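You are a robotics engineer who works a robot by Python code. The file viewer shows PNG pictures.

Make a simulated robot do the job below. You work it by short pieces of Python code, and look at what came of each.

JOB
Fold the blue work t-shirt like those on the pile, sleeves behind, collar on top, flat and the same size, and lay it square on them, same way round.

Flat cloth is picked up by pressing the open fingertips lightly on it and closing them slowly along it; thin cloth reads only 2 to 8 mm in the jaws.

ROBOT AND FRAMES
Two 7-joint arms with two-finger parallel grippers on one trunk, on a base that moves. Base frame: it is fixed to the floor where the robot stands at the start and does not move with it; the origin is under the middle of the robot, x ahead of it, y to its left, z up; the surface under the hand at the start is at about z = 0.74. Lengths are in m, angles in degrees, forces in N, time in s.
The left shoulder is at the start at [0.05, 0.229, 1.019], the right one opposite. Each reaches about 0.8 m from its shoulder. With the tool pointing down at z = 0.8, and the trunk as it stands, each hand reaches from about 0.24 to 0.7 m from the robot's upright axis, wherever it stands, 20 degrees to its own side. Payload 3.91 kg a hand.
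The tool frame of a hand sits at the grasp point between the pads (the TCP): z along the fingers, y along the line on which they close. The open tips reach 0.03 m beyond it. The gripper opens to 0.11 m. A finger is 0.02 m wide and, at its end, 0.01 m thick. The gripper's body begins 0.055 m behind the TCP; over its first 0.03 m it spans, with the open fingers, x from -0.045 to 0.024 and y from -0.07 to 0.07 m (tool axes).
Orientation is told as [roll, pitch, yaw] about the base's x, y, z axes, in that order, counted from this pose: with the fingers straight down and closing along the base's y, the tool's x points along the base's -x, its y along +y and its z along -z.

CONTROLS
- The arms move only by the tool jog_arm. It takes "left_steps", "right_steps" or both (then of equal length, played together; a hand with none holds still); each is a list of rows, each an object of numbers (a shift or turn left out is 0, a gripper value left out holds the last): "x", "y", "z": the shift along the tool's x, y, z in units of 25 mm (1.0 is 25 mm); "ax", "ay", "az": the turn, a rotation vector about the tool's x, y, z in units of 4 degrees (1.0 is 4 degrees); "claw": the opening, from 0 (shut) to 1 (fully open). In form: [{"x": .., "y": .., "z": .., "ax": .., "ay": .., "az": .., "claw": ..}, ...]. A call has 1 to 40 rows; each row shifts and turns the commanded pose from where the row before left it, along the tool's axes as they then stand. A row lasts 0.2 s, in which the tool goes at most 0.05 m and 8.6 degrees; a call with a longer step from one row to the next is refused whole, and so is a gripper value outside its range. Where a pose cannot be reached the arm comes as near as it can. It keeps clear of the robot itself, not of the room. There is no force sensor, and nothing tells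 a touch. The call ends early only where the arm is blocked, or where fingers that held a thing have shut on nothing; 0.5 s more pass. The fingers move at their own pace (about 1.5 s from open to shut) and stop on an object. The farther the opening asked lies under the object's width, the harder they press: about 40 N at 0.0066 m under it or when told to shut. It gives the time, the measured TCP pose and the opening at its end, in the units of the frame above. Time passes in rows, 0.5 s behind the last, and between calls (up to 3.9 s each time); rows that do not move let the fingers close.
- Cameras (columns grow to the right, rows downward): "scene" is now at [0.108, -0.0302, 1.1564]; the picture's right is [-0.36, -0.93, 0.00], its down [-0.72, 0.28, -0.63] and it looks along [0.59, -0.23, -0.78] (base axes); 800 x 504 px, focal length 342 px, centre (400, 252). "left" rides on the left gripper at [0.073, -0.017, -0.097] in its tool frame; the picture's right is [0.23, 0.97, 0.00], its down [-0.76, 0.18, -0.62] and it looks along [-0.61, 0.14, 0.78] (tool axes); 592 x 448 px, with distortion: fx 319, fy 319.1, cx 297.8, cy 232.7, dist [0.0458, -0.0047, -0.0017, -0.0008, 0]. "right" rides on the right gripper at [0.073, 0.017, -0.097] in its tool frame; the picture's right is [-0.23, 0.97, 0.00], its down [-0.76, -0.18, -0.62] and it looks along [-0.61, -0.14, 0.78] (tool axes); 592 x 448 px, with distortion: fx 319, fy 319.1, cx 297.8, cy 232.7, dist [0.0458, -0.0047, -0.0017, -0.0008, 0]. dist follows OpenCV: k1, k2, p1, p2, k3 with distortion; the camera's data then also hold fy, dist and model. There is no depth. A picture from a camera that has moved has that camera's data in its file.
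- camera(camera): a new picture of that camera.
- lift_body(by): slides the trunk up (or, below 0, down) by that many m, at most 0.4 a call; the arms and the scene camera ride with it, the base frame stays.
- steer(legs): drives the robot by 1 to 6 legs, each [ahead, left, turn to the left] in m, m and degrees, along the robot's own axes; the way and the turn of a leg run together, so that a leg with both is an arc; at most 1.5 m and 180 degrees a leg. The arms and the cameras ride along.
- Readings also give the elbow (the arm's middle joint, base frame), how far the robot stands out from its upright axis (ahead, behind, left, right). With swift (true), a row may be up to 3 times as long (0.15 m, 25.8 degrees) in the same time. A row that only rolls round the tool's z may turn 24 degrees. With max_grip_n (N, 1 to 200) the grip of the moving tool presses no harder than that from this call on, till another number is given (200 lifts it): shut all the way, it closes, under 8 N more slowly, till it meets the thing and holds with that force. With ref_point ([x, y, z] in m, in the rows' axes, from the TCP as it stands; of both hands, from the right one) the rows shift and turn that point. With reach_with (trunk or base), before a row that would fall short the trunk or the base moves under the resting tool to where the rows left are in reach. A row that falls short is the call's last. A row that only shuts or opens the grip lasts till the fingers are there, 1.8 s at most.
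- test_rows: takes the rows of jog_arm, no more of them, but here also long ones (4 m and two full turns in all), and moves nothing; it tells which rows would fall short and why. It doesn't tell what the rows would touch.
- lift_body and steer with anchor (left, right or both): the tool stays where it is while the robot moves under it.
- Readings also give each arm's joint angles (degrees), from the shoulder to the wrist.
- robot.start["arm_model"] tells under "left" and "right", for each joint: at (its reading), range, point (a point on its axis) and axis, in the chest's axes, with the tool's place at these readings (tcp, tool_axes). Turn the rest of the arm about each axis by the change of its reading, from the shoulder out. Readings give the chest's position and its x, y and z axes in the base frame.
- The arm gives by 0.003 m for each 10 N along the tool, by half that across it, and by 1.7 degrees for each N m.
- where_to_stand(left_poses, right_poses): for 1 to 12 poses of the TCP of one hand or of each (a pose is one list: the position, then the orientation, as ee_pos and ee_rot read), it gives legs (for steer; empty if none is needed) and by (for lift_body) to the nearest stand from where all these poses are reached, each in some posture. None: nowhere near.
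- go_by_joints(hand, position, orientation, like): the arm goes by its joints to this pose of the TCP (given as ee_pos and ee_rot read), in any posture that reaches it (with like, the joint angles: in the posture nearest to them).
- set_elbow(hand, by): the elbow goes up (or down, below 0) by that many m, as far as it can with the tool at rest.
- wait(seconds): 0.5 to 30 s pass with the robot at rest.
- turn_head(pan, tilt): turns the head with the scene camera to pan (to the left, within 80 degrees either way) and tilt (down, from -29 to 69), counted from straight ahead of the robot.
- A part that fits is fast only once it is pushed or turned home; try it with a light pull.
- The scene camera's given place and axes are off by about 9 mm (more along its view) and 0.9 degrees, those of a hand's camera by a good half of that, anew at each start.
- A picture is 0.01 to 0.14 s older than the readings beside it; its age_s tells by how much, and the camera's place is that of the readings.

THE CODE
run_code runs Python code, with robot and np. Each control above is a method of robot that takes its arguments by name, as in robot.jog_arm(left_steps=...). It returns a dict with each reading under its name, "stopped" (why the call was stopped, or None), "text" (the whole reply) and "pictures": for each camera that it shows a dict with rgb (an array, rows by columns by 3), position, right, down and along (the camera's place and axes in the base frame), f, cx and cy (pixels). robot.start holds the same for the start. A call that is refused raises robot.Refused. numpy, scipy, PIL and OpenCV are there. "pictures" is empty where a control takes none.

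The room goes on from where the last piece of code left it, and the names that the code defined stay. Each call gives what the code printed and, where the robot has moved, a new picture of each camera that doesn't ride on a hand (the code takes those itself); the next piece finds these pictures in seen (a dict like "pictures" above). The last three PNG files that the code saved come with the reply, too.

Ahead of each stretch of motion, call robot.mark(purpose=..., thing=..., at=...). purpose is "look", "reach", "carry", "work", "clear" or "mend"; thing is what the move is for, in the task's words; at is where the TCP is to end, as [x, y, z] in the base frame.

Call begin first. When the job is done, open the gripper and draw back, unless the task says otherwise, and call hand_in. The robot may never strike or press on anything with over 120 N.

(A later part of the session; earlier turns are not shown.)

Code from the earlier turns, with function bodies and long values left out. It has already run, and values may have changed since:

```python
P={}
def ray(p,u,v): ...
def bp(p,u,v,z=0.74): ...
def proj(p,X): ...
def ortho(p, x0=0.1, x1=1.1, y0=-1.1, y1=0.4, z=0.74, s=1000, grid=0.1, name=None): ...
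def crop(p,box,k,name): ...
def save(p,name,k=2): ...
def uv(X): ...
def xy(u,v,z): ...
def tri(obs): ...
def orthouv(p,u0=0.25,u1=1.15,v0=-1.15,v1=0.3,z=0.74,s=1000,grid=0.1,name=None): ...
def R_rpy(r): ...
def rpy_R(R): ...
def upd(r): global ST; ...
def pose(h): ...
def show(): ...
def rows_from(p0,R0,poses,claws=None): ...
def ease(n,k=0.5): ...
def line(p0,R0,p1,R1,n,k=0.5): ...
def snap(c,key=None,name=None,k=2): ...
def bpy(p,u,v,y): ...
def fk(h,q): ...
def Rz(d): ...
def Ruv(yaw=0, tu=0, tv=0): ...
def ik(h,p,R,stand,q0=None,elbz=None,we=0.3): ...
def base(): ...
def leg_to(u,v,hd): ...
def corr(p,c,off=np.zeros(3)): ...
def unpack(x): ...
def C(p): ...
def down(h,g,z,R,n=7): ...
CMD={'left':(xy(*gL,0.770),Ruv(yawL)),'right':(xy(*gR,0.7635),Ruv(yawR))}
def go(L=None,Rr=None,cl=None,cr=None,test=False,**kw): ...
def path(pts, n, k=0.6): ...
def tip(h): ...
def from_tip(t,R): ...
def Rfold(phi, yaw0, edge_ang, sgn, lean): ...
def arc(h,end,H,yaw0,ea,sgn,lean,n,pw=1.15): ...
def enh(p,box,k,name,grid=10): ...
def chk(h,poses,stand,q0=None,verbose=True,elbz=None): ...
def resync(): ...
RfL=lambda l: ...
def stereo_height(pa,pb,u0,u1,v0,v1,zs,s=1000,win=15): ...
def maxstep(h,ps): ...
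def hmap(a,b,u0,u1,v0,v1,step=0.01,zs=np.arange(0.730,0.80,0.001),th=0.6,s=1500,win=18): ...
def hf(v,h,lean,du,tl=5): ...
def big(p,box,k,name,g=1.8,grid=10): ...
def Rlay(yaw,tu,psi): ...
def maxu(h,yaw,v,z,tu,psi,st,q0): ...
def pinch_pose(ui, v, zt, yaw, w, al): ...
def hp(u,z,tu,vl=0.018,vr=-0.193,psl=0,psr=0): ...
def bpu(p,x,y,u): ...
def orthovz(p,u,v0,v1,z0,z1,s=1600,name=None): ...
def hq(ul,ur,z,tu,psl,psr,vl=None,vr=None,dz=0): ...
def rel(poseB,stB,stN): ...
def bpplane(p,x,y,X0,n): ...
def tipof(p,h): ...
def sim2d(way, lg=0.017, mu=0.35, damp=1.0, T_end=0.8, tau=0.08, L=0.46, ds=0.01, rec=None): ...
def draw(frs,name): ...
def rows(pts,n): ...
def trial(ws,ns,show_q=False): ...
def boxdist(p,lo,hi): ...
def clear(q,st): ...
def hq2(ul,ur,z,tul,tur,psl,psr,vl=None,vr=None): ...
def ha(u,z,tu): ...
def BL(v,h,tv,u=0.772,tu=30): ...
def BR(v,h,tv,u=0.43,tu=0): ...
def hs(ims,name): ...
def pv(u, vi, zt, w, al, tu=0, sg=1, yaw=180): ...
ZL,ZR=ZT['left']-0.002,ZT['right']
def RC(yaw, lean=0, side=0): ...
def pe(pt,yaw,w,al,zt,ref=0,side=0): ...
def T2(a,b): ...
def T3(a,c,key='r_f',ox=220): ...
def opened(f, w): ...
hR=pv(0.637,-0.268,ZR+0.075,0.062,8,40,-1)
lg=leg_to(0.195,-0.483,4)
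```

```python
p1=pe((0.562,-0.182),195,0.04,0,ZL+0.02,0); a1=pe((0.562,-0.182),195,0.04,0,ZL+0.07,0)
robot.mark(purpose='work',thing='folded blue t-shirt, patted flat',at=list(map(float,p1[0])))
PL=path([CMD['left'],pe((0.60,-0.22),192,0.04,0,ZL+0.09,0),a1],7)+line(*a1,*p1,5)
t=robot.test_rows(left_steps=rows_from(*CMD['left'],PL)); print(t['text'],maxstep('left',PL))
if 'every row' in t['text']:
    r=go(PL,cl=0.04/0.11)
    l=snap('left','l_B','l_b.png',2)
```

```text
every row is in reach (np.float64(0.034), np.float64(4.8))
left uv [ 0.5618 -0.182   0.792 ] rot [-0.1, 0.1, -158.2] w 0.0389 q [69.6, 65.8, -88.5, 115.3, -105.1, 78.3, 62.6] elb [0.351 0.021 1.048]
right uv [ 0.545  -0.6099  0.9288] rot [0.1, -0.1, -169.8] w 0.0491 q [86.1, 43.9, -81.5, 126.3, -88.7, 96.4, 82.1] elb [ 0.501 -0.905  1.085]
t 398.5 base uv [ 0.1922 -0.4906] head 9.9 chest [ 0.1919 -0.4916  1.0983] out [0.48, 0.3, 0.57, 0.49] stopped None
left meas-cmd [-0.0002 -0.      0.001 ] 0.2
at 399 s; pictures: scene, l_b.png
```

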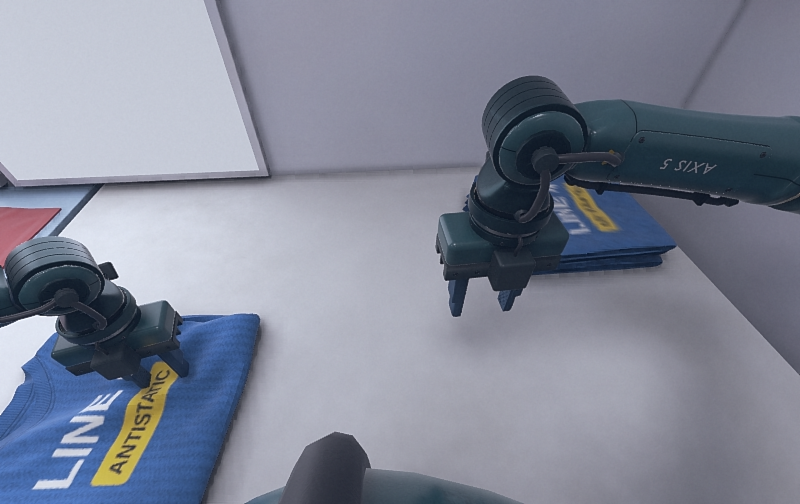

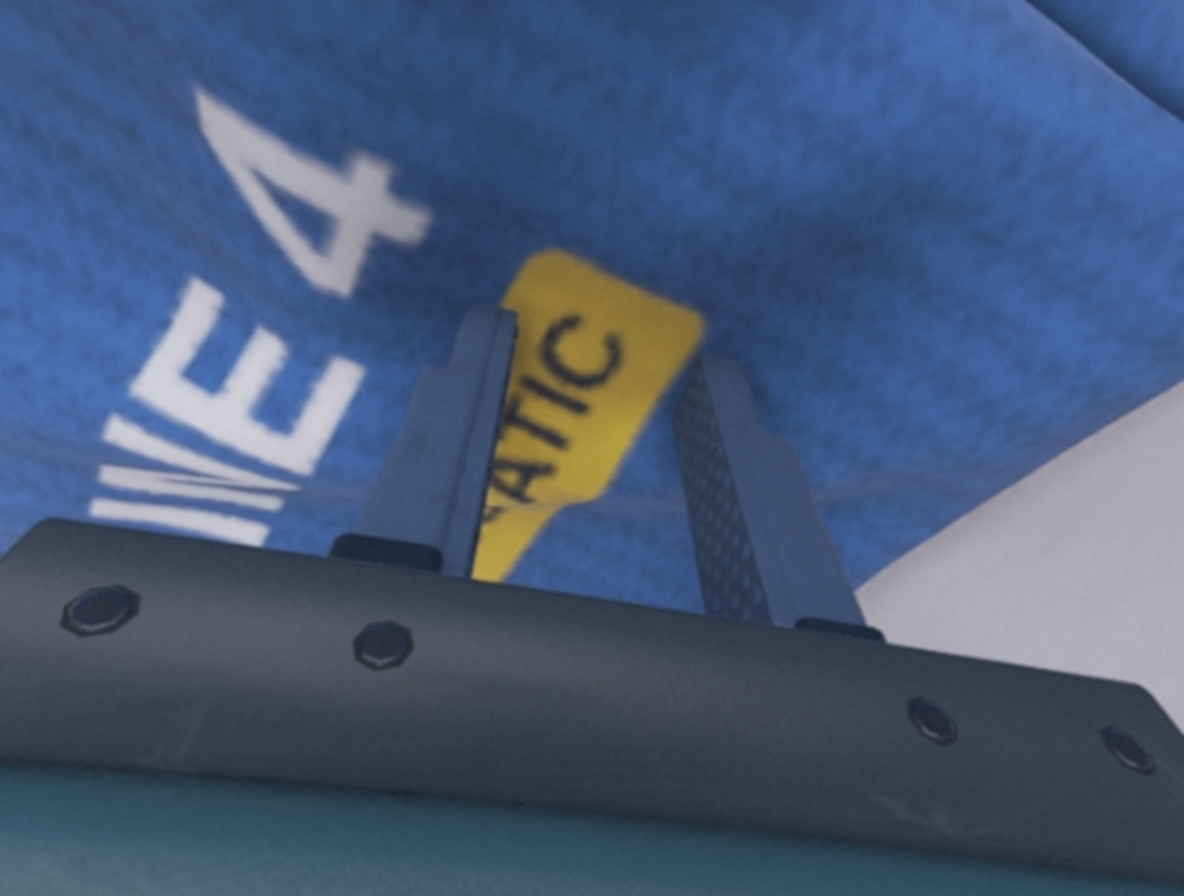

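```python
p2=pe((0.562,-0.182),195,0.04,0,ZL+0.013,0); a2=pe((0.605,-0.125),185,0.04,0,ZL+0.09,0)
PL=line(*p1,*p2,2)+[p2]+path([p2,pe((0.565,-0.178),194,0.04,0,ZL+0.06,0),a2],7)
r=go(PL)
l=snap('left','l_C','l_b.png',2); s=snap('scene','s_C')
hmap(P['s_C'],P['l_C'],0.48,0.68,-0.29,-0.03,step=0.02,th=0.5)
big(P['s_C'],(0,300,280,504),4,'b_a.png',g=1.3,grid=20)
```

```text
left uv [ 0.6052 -0.1248  0.8611] rot [0.1, -0.1, -167.9] w 0.0389 q [78.2, 68.1, -84.1, 105.2, -95.4, 86.3, 39.2] elb [0.346 0.027 1.073]
right uv [ 0.545  -0.61    0.9288] rot [0.1, -0.1, -169.8] w 0.0491 q [86.2, 44.0, -81.5, 126.3, -88.7, 96.5, 82.1] elb [ 0.501 -0.905  1.085]
t 403.8 base uv [ 0.1922 -0.4906] head 9.9 chest [ 0.1919 -0.4915  1.0982] out [0.53, 0.3, 0.57, 0.49] stopped None
left meas-cmd [0.0002 0.0002 0.0001] 0.2
     -0.05 -0.07 -0.09 -0.11 -0.13 -0.15 -0.17 -0.19 -0.21 -0.23 -0.25 -0.27
0.66     .     .     .     .     .     .    29     .     .    12    14    16
0.64     .     .     .     .     .    30     4    25    24     .     .     .
0.62     .     .    16    44     .    34    32    18     .     .     .    28
0.60     .     .     0     .     .    36    34     .    65     .    24     9
0.58     .     .     .    39     .    30     .    28     .     .     .     .
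0.56     .     .     .     .    37    30     .     .     .     9    35    -5
0.54     .     .     .     .     .    38     .    -1     .    -4    33    12
0.52     .     .     .     .     .    36    -3     .     .     .     .     .
0.50     .    36    54     .    -5     .     .    17     .     .     .     .
at 404 s; pictures: scene, l_b.png, b_a.png
```

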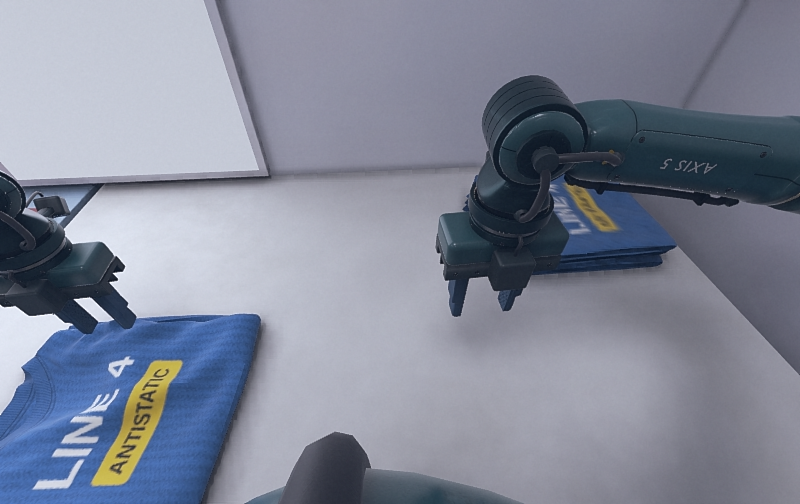

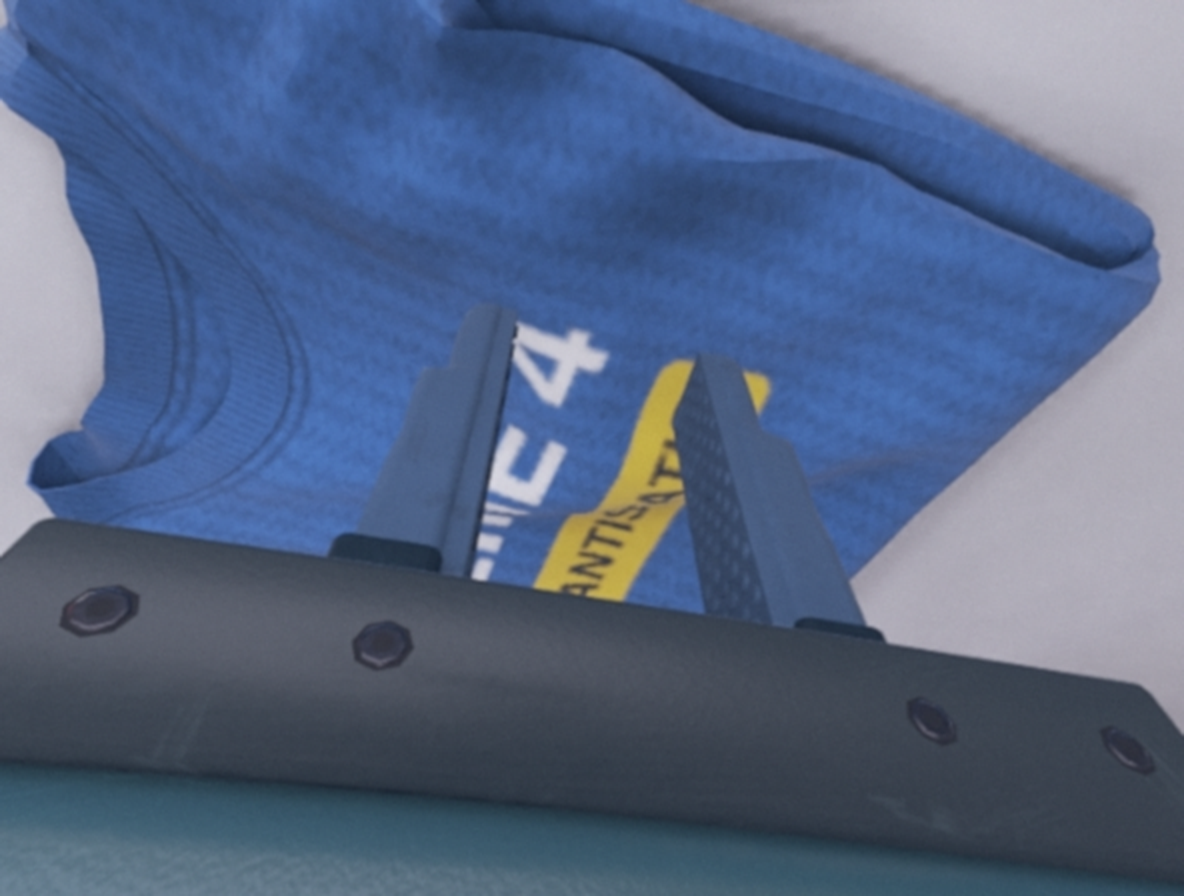

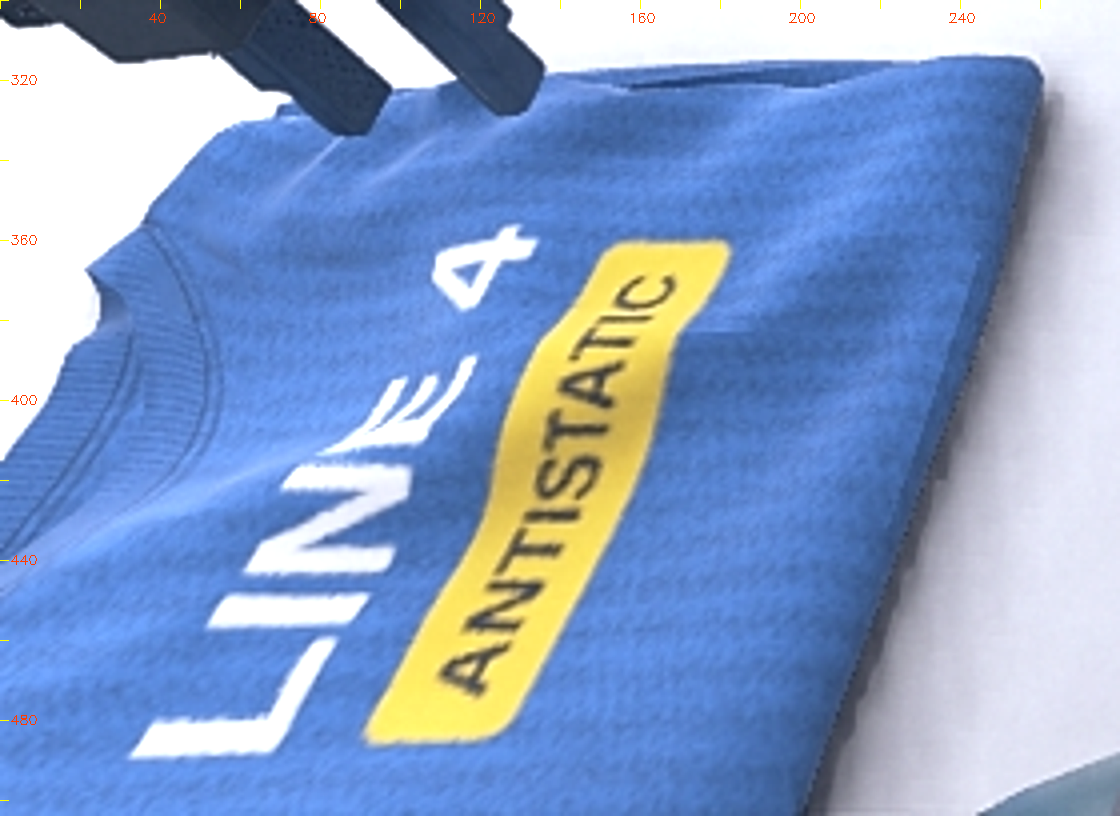

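```python
hR=pv(0.648,-0.268,ZR+0.07,0.056,8,40,-1)
pkL=from_tip((0.58,0.03,0.93),Ruv(180,0,0))
PL=path([CMD['left'],pkL],8); PR=path([CMD['right'],hR],14)
t=robot.test_rows(left_steps=rows_from(*CMD['left'],PL+[PL[-1]]*6),right_steps=rows_from(*CMD['right'],PR)); print(t['text'],maxstep('left',PL),maxstep('right',PR))
robot.mark(purpose='reach',thing='fold edge of the folded blue t-shirt',at=list(map(float,hR[0])))
if 'every row' in t['text']:
    r=go(PL,PR,cr=0.056/0.11)
    r=snap('right','r_D','r_b.png',2); s=snap('scene','s_D')
    a=orthouv(C(P['r_D']),0.55,0.75,-0.40,-0.15,z=0.75,s=3500,grid=0.025,name='o_a.png')
```

```text
every row is in reach (np.float64(0.0306), np.float64(0.8)) (np.float64(0.0319), np.float64(3.9))
left uv [0.5796 0.0299 0.9605] rot [-0.2, 0.1, -172.8] w 0.0389 q [85.8, 80.5, -75.6, 90.8, -90.8, 100.2, 7.3] elb [0.284 0.046 1.097]
right uv [ 0.6277 -0.2991  0.8406] rot [-10.5, 39.6, -179.6] w 0.0562 q [79.0, -12.8, -100.8, 82.9, -140.8, 83.6, 109.4] elb [ 0.541 -0.614  1.037]
t 407.1 base uv [ 0.1922 -0.4906] head 9.9 chest [ 0.192  -0.4915  1.0976] out [0.52, 0.3, 0.58, 0.3] stopped None
left meas-cmd [-0.0004 -0.0001  0.0005] 0.3
right meas-cmd [-0.001  -0.0002  0.0005] 0.2
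at 407 s; pictures: scene, r_b.png, o_a.png
```

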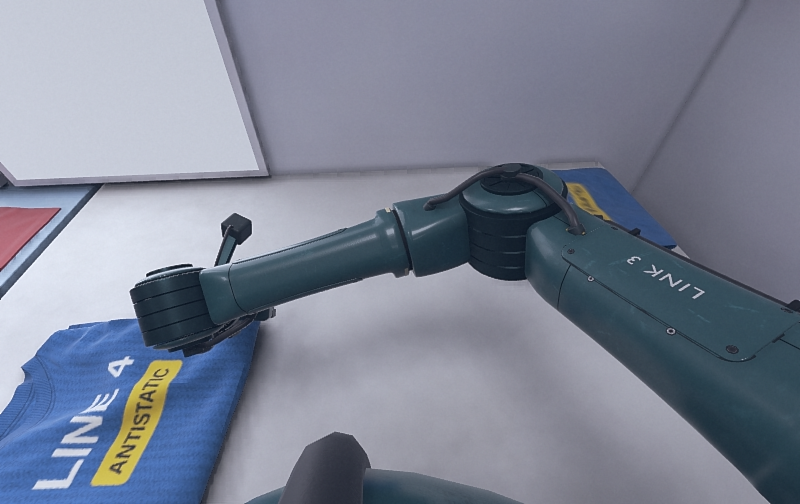

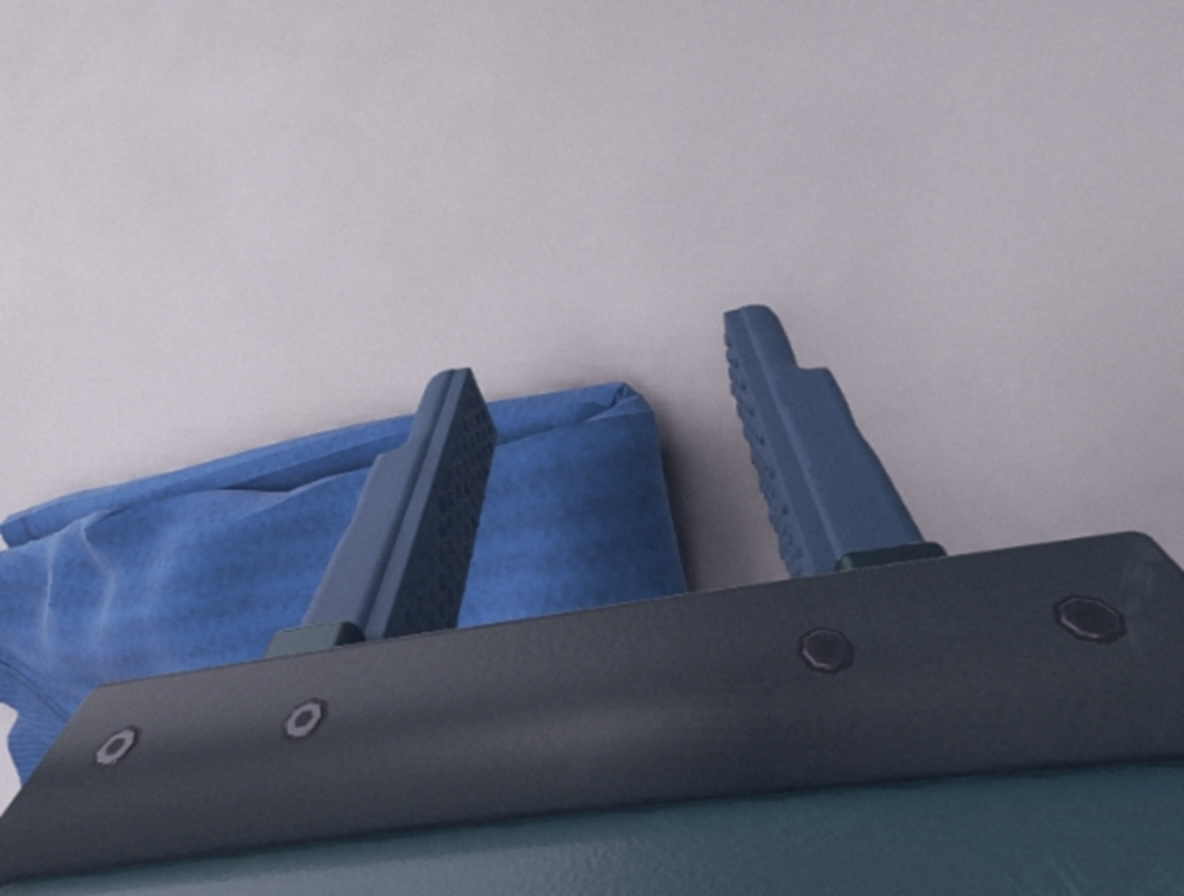

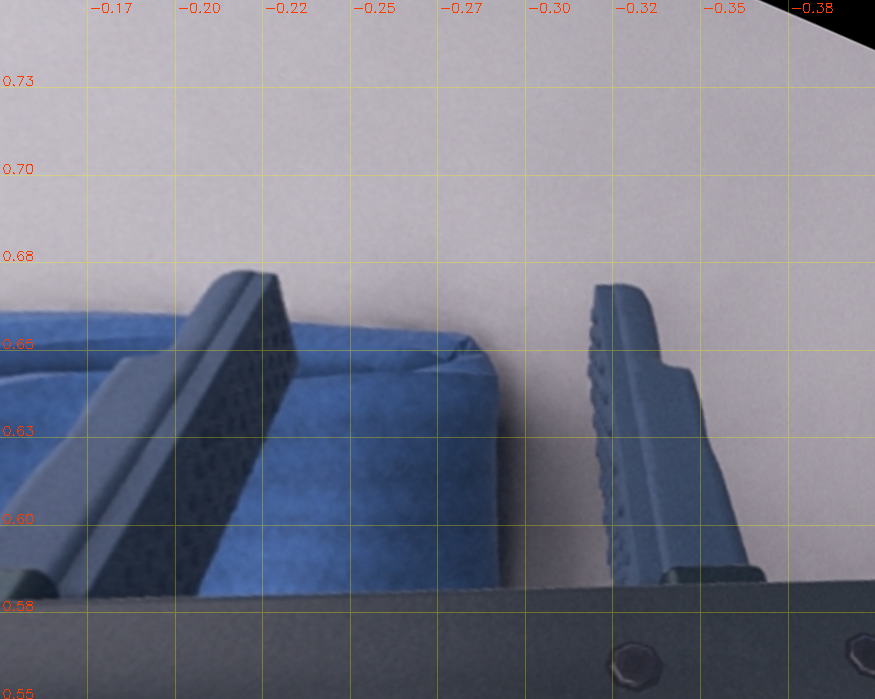

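```python
G=pv(0.637,-0.263,ZR+0.001,0.046,10,40,-1)
r=go(Rr=line(*CMD['right'],*G,7),cr=0.046/0.11)
r=snap('right','r_E','r_b.png',2)
```

```text
left uv [0.5794 0.03   0.9606] rot [-0.2, 0.1, -172.8] w 0.0389 q [85.8, 80.5, -75.6, 90.8, -90.8, 100.2, 7.3] elb [0.284 0.046 1.097]
right uv [ 0.6169 -0.2889  0.7721] rot [-12.6, 39.5, 178.8] w 0.0462 q [71.2, -15.6, -106.8, 76.3, -147.7, 77.8, 113.8] elb [ 0.525 -0.601  0.998]
t 408.9 base uv [ 0.1922 -0.4906] head 9.9 chest [ 0.1919 -0.4915  1.0976] out [0.52, 0.3, 0.58, 0.3] stopped None
right meas-cmd [-0.0008  0.0007  0.0008] 0.4
at 409 s; pictures: scene, r_b.png
```

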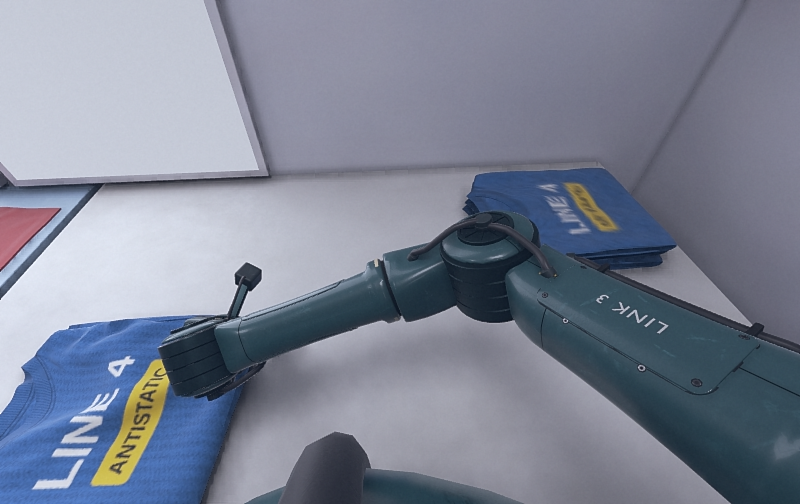

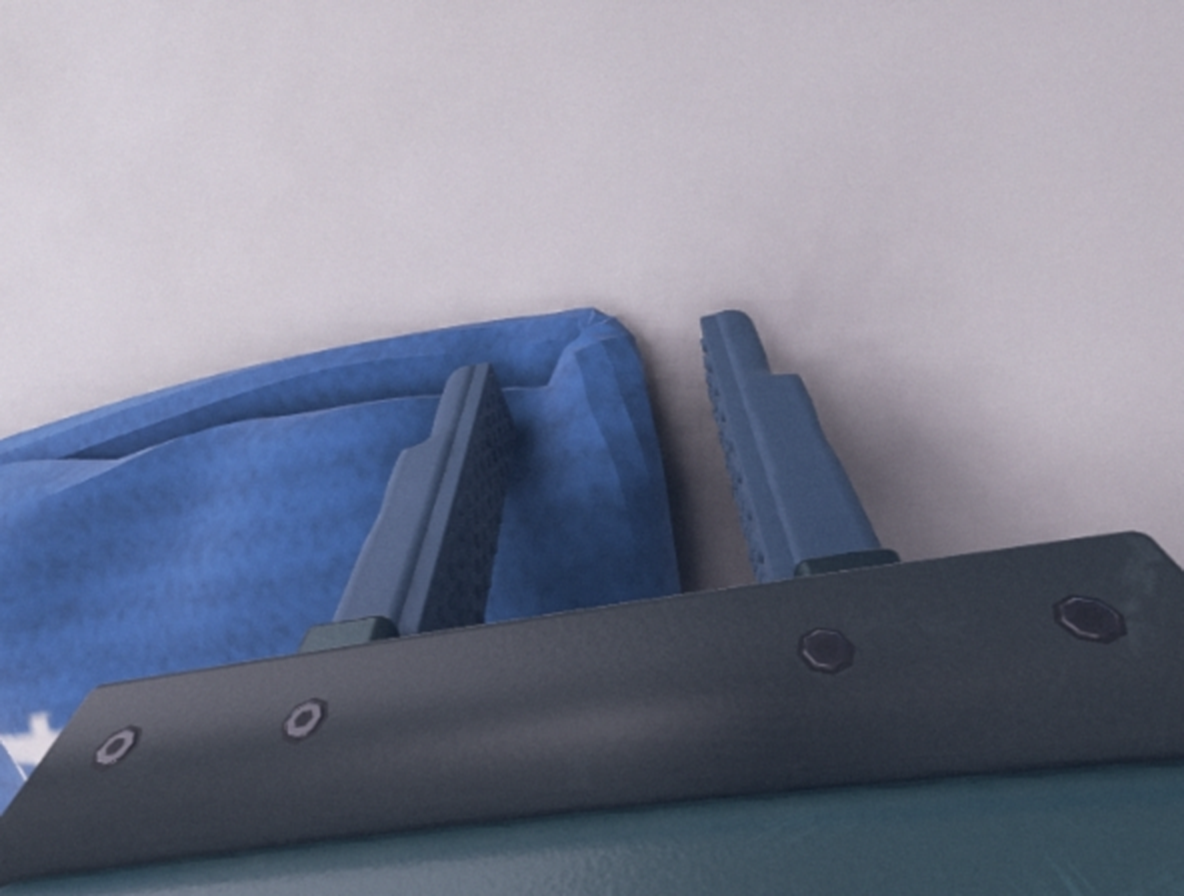

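```python
ws=[0.046,0.039,0.032,0.025,0.018,0.012,0.008,0.008]
PR=[pv(0.637,-0.263,ZR-0.001+0.0003*i,w,10+0.9*i,40,-1) for i,w in enumerate(ws)]
cr=[0.046/0.11]+[w/0.11 for w in ws[:-2]]+[0.0]
PR+=[PR[-1]]; cr+=[0]
d1=pv(0.74,-0.365,ZR+0.012,0.008,17,41,-1)
PR2=path([PR[-1],pv(0.645,-0.272,ZR+0.010,0.008,17,40,-1),d1],9)
t=robot.test_rows(right_steps=rows_from(*CMD['right'],PR+PR2)); print(t['text'],maxstep('right',PR+PR2))
robot.mark(purpose='carry',thing='folded blue t-shirt, slid in line with the pile',at=list(map(float,pv(0.95,-0.575,ZR+0.01,0.008,17,45,-1)[0])))
if 'every row' in t['text']:
    r=go(Rr=PR+PR2,cr=cr+[0]*9)
    r=snap('right','r_F','r_b.png',2); s=snap('scene','s_F')
    a=orthouv(C(P['s_F']),0.35,1.05,-0.8,0.1,z=0.75,s=1200,grid=0.05,name='o_b.png')
```

```text
every row is in reach (np.float64(0.0218), np.float64(0.9))
left uv [0.5794 0.0301 0.9605] rot [-0.2, 0.1, -172.7] w 0.0389 q [85.7, 80.5, -75.7, 90.8, -90.8, 100.1, 7.3] elb [0.284 0.046 1.098]
right uv [ 0.7199 -0.3752  0.7803] rot [-22.0, 39.0, 172.8] w 0.0076 q [74.9, 3.2, -105.1, 81.3, -149.6, 61.5, 110.8] elb [ 0.552 -0.699  1.012]
t 412.9 base uv [ 0.1922 -0.4906] head 9.9 chest [ 0.1922 -0.4916  1.098 ] out [0.57, 0.3, 0.58, 0.3] stopped None
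right meas-cmd [-0.0004  0.0002  0.0007] 0.2
at 413 s; pictures: scene, r_b.png, o_b.png
```

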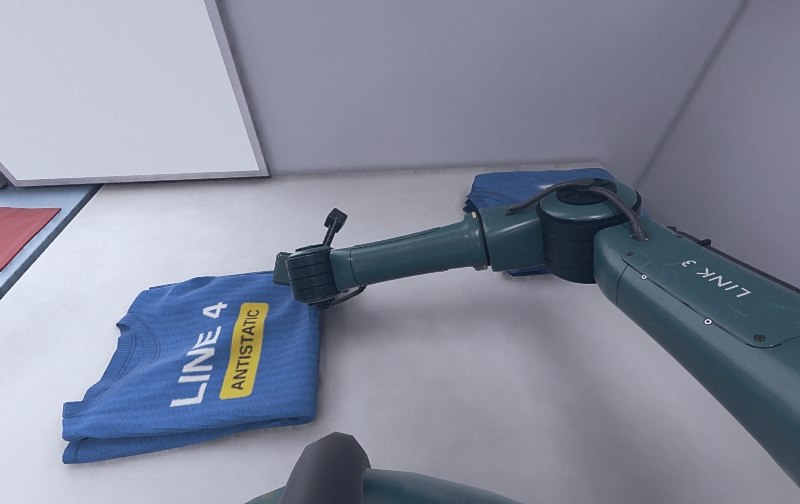

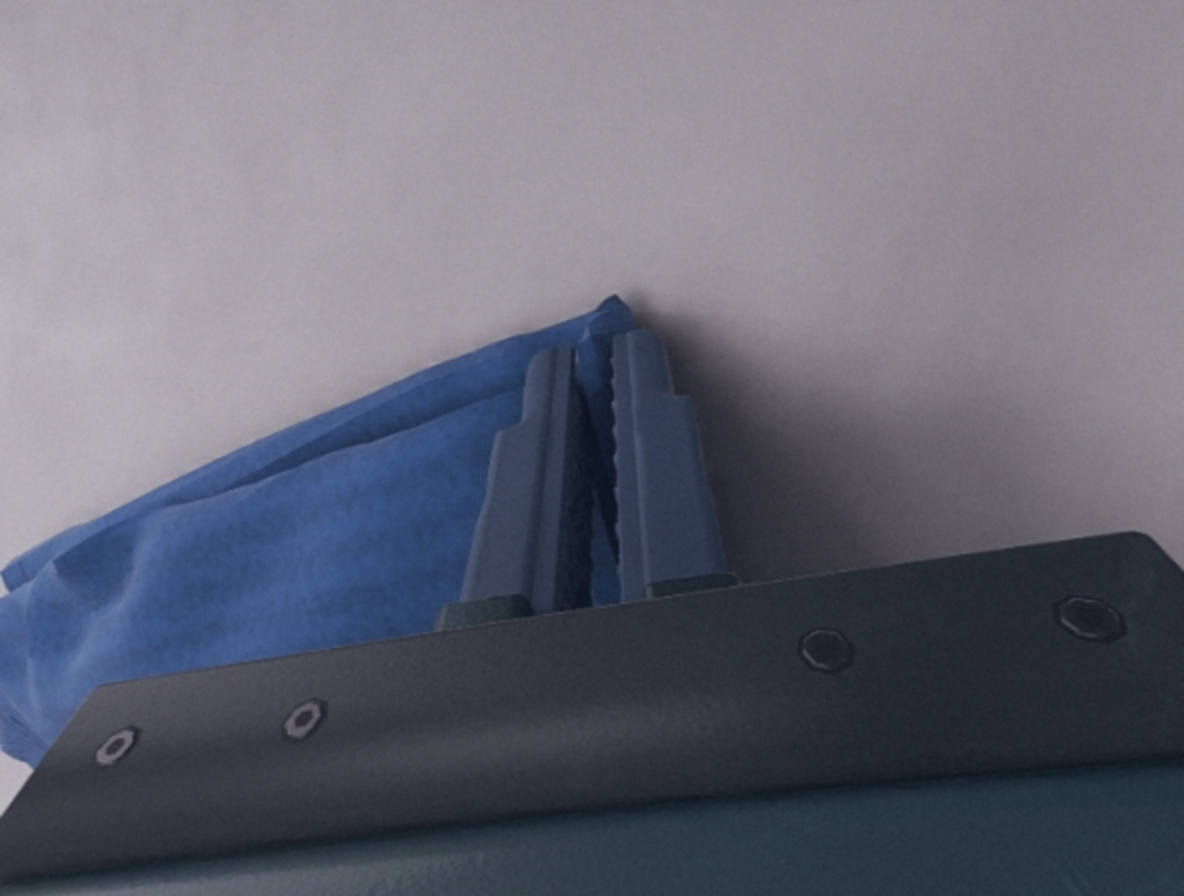

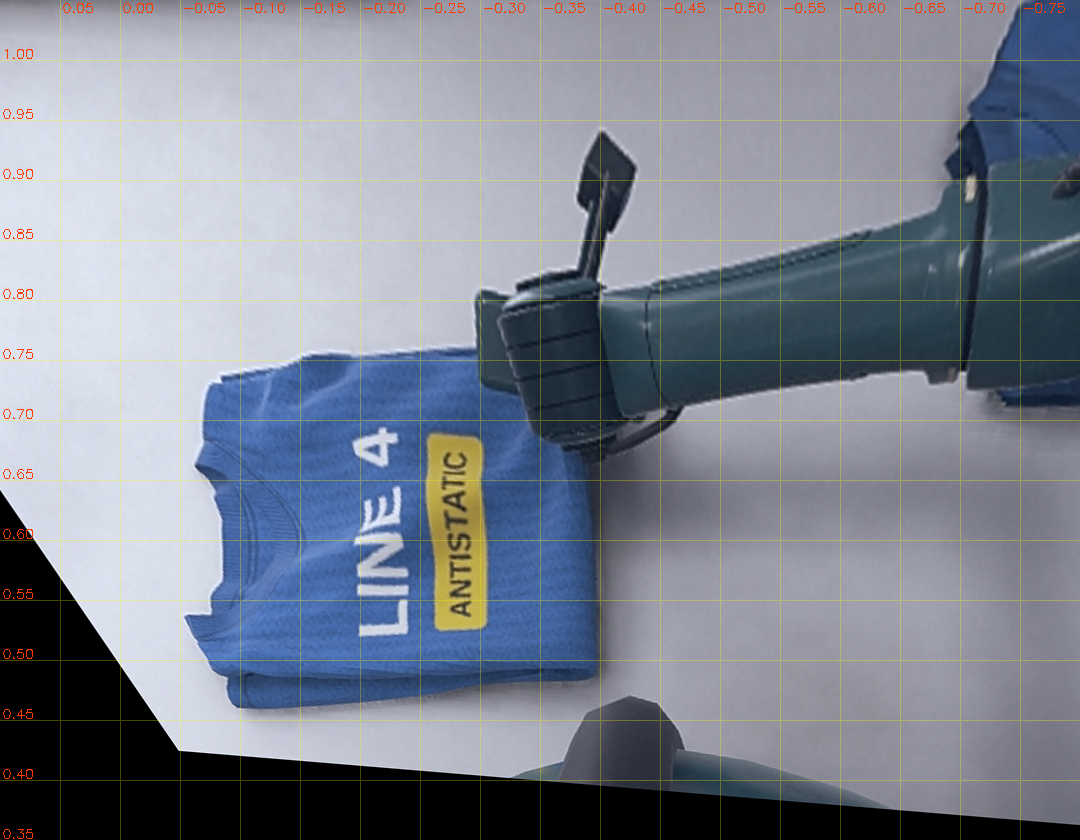

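```python
def lowest(pz,w=0.07):
    p,R=pz; pts=[uv(p+R@np.array([x,y,z])) for x in(-0.045,0.024) for y in(-w,w) for z in(-0.055,-0.085)]
    return min(pts,key=lambda a:a[2]).round(3)
d2=pv(0.962,-0.572,ZR+0.012,0.008,7,45,-1,174)
PR=path([CMD['right'],d2],16,k=0.5)
print(lowest(CMD['right']),lowest(d2))
t=robot.test_rows(right_steps=rows_from(*CMD['right'],PR)); print(t['text'],maxstep('right',PR))
if 'every row' in t['text']:
    r=go(Rr=PR)
    r=snap('right','r_G','r_b.png',2); s=snap('scene','s_G')
    a=orthouv(C(P['s_G']),0.5,1.1,-1.1,-0.1,z=0.75,s=1200,grid=0.05,name='o_b.png')
```

```text
[ 0.65  -0.446  0.771] [ 0.865 -0.643  0.772]
every row is in reach (np.float64(0.024), np.float64(0.7))
left uv [0.5794 0.0301 0.9605] rot [-0.2, 0.1, -172.7] w 0.0389 q [85.7, 80.5, -75.7, 90.8, -90.8, 100.1, 7.3] elb [0.284 0.046 1.098]
right uv [ 0.9403 -0.5776  0.7773] rot [-15.3, 43.2, 172.2] w 0.0076 q [75.3, 7.0, -103.5, 33.4, -118.8, 30.9, 62.1] elb [ 0.553 -0.72   1.015]
t 417.2 base uv [ 0.1922 -0.4906] head 9.9 chest [ 0.1921 -0.4915  1.0981] out [0.78, 0.3, 0.58, 0.32] stopped None
right meas-cmd [-0.0005  0.001  -0.0001] 0.2
at 417 s; pictures: scene, r_b.png, o_b.png
```

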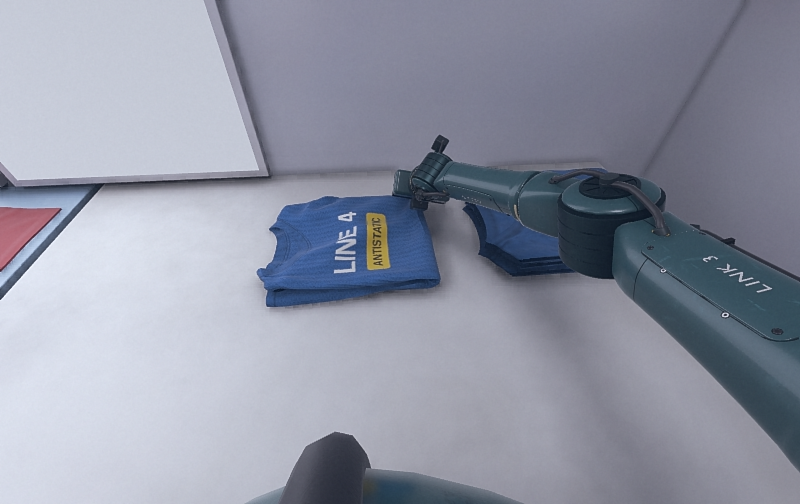

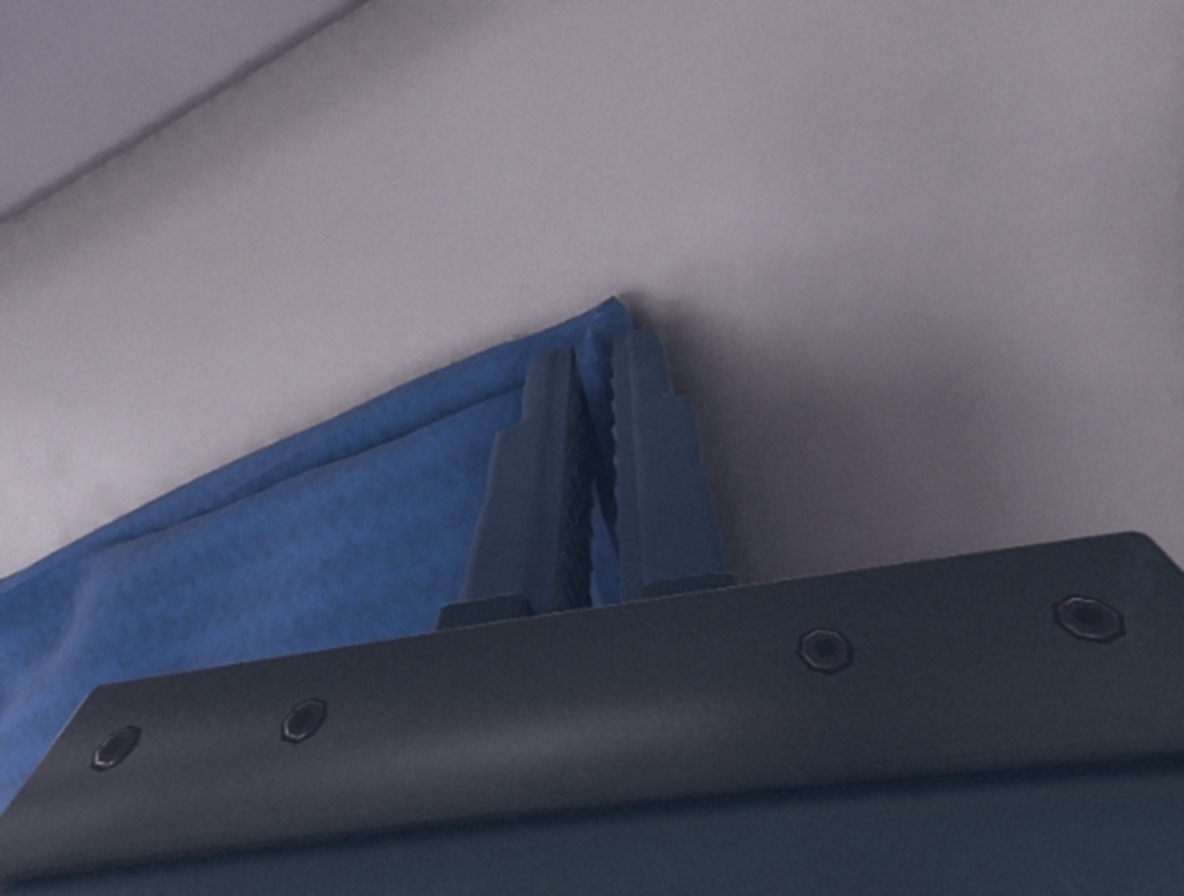

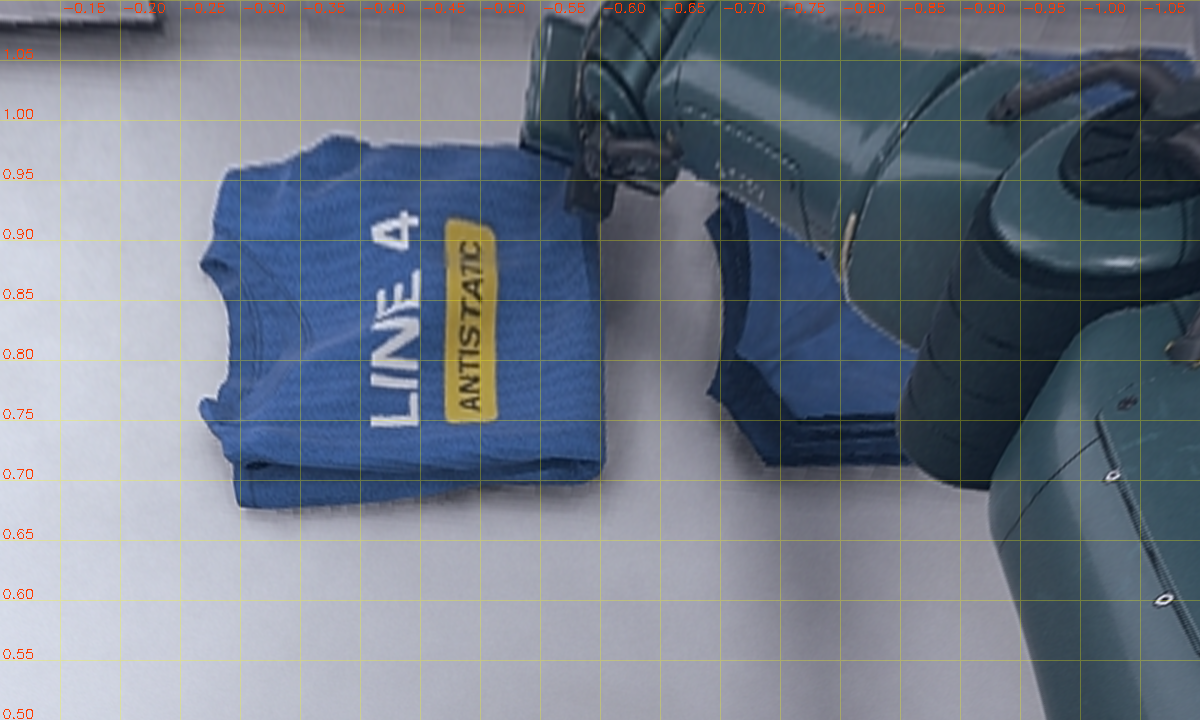

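```python
a0=pv(0.962,-0.572,ZR+0.004,0.008,7,45,-1,174)
ws=[0.016,0.026,0.036,0.046]
PR=[a0,a0]+[pv(0.962,-0.572,ZR+0.004+0.001*i,w,7,45,-1,174) for i,w in enumerate(ws)]
cr=[0,0.016/0.11]+[w/0.11 for w in ws[1:]]+[0.046/0.11]
hv=pv(0.853,-0.566,ZR+0.05,0.046,10,42,-1,181)
PR2=path([PR[-1],pv(0.945,-0.572,ZR+0.04,0.046,7,45,-1,175),pv(0.89,-0.569,ZR+0.055,0.046,9,43,-1,179),hv],8)
t=robot.test_rows(right_steps=rows_from(*CMD['right'],PR+PR2)); print(t['text'],maxstep('right',PR+PR2),lowest(PR[-1]),lowest(hv))
robot.mark(purpose='reach',thing='middle of the fold edge of the folded blue t-shirt',at=list(map(float,pv(0.853,-0.566,ZR,0.046,10,42,-1,181)[0])))
if 'every row' in t['text']:
    r=go(Rr=PR+PR2,cr=cr+[0.046/0.11]*8)
    r=snap('right','r_H','r_b.png',2); s=snap('scene','s_H')
    a=orthouv(C(P['r_H']),0.76,1.04,-0.78,-0.42,z=0.75,s=3000,grid=0.025,name='o_a.png')
```

```text
every row is in reach (np.float64(0.0228), np.float64(1.3)) [ 0.865 -0.662  0.769] [ 0.764 -0.664  0.819]
left uv [0.5795 0.0301 0.9604] rot [-0.2, 0.1, -172.8] w 0.0389 q [85.7, 80.5, -75.9, 90.9, -90.8, 99.8, 7.3] elb [0.284 0.046 1.099]
right uv [ 0.8326 -0.5918  0.8196] rot [-12.2, 41.4, 179.5] w 0.0456 q [85.4, 29.7, -109.3, 83.0, -135.7, 45.1, 85.9] elb [ 0.539 -0.839  1.071]
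t 421.2 base uv [ 0.1922 -0.4906] head 9.9 chest [ 0.192  -0.4915  1.0996] out [0.67, 0.3, 0.58, 0.44] stopped None
right meas-cmd [-0.0003  0.0007 -0.0003] 0.2
at 421 s; pictures: scene, r_b.png, o_a.png
```

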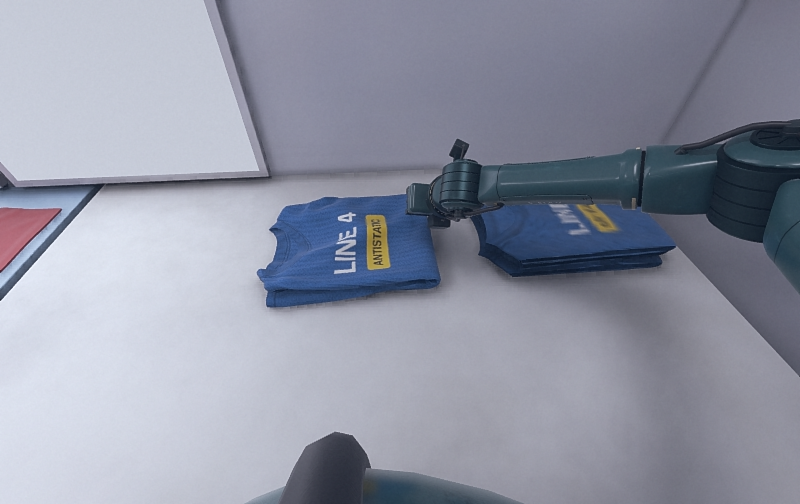

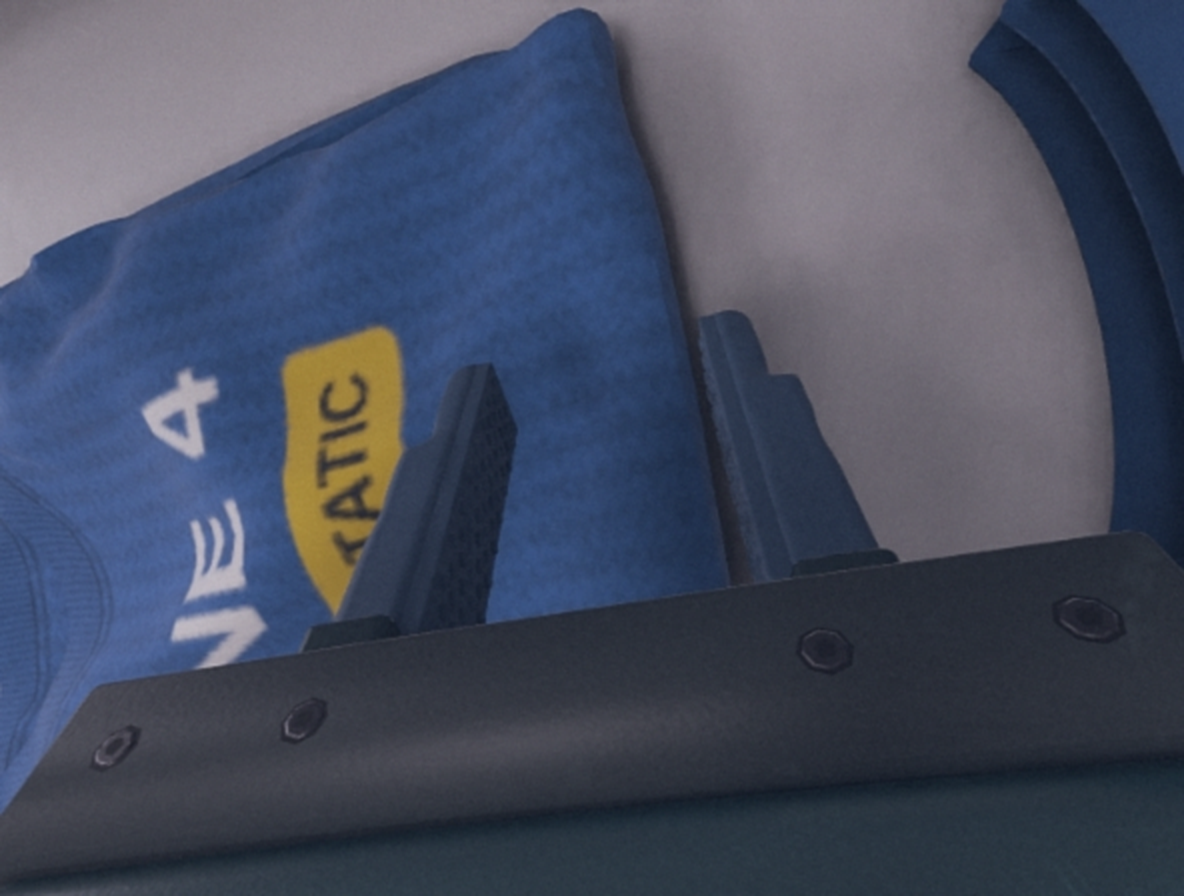

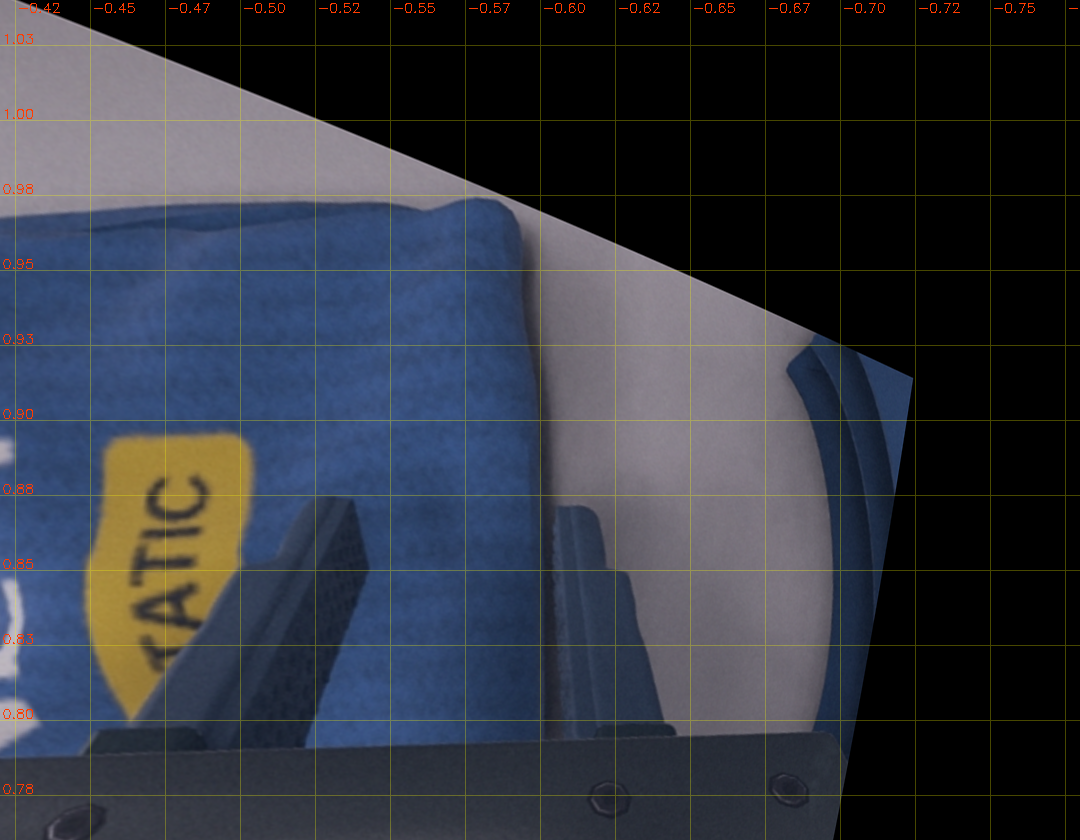

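```python
G=pv(0.854,-0.569,ZR+0.0005,0.046,10,42,-1,181)
PR=line(*CMD['right'],*G,6); cr=[0.046/0.11]*6
ws=[0.046,0.039,0.032,0.025,0.018,0.012,0.008,0.008]
PR+=[pv(0.854,-0.569,ZR-0.001+0.0003*i,w,10+0.9*i,42,-1,181) for i,w in enumerate(ws)]
cr+=[0.046/0.11]+[w/0.11 for w in ws[:-2]]+[0.0]
PR+=[PR[-1]]; cr+=[0]
up=pv(0.860,-0.595,ZR+0.075,0.008,22,42,-1,181)
PR2=path([PR[-1],up],6)
t=robot.test_rows(right_steps=rows_from(*CMD['right'],PR+PR2)); print(t['text'],maxstep('right',PR+PR2),[lowest(p) for p in (PR[5],PR[-1],up)])
robot.mark(purpose='carry',thing='folded blue t-shirt, onto the pile',at=list(map(float,pv(0.882,-1.03,ZR+0.06,0.008,8,45,-1)[0])))
if 'every row' in t['text']:
    r=go(Rr=PR+PR2,cr=cr+[0]*6)
    r=snap('right','r_I','r_b.png',2); s=snap('scene','s_I')
    big(P['s_I'],(240,140,560,330),4,'b_a.png',g=1.4,grid=20)
```

```text
every row is in reach (np.float64(0.0172), np.float64(1.2)) [array([ 0.765, -0.667,  0.769]), array([ 0.765, -0.65 ,  0.76 ]), array([ 0.771, -0.677,  0.827])]
left uv [0.5795 0.0301 0.9604] rot [-0.2, 0.1, -172.8] w 0.0389 q [85.9, 80.5, -75.8, 90.8, -90.8, 100.2, 7.3] elb [0.284 0.046 1.098]
right uv [ 0.84   -0.6058  0.8437] rot [-27.6, 39.1, 169.6] w 0.0038 q [85.2, 36.3, -105.5, 84.6, -131.1, 35.4, 84.6] elb [ 0.523 -0.871  1.071]
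t 425.9 base uv [ 0.1922 -0.4906] head 9.9 chest [ 0.192  -0.4915  1.0977] out [0.67, 0.3, 0.58, 0.47] stopped None
right meas-cmd [0.0001 0.0013 0.001 ] 0.3
at 427 s; pictures: scene, r_b.png, b_a.png
```

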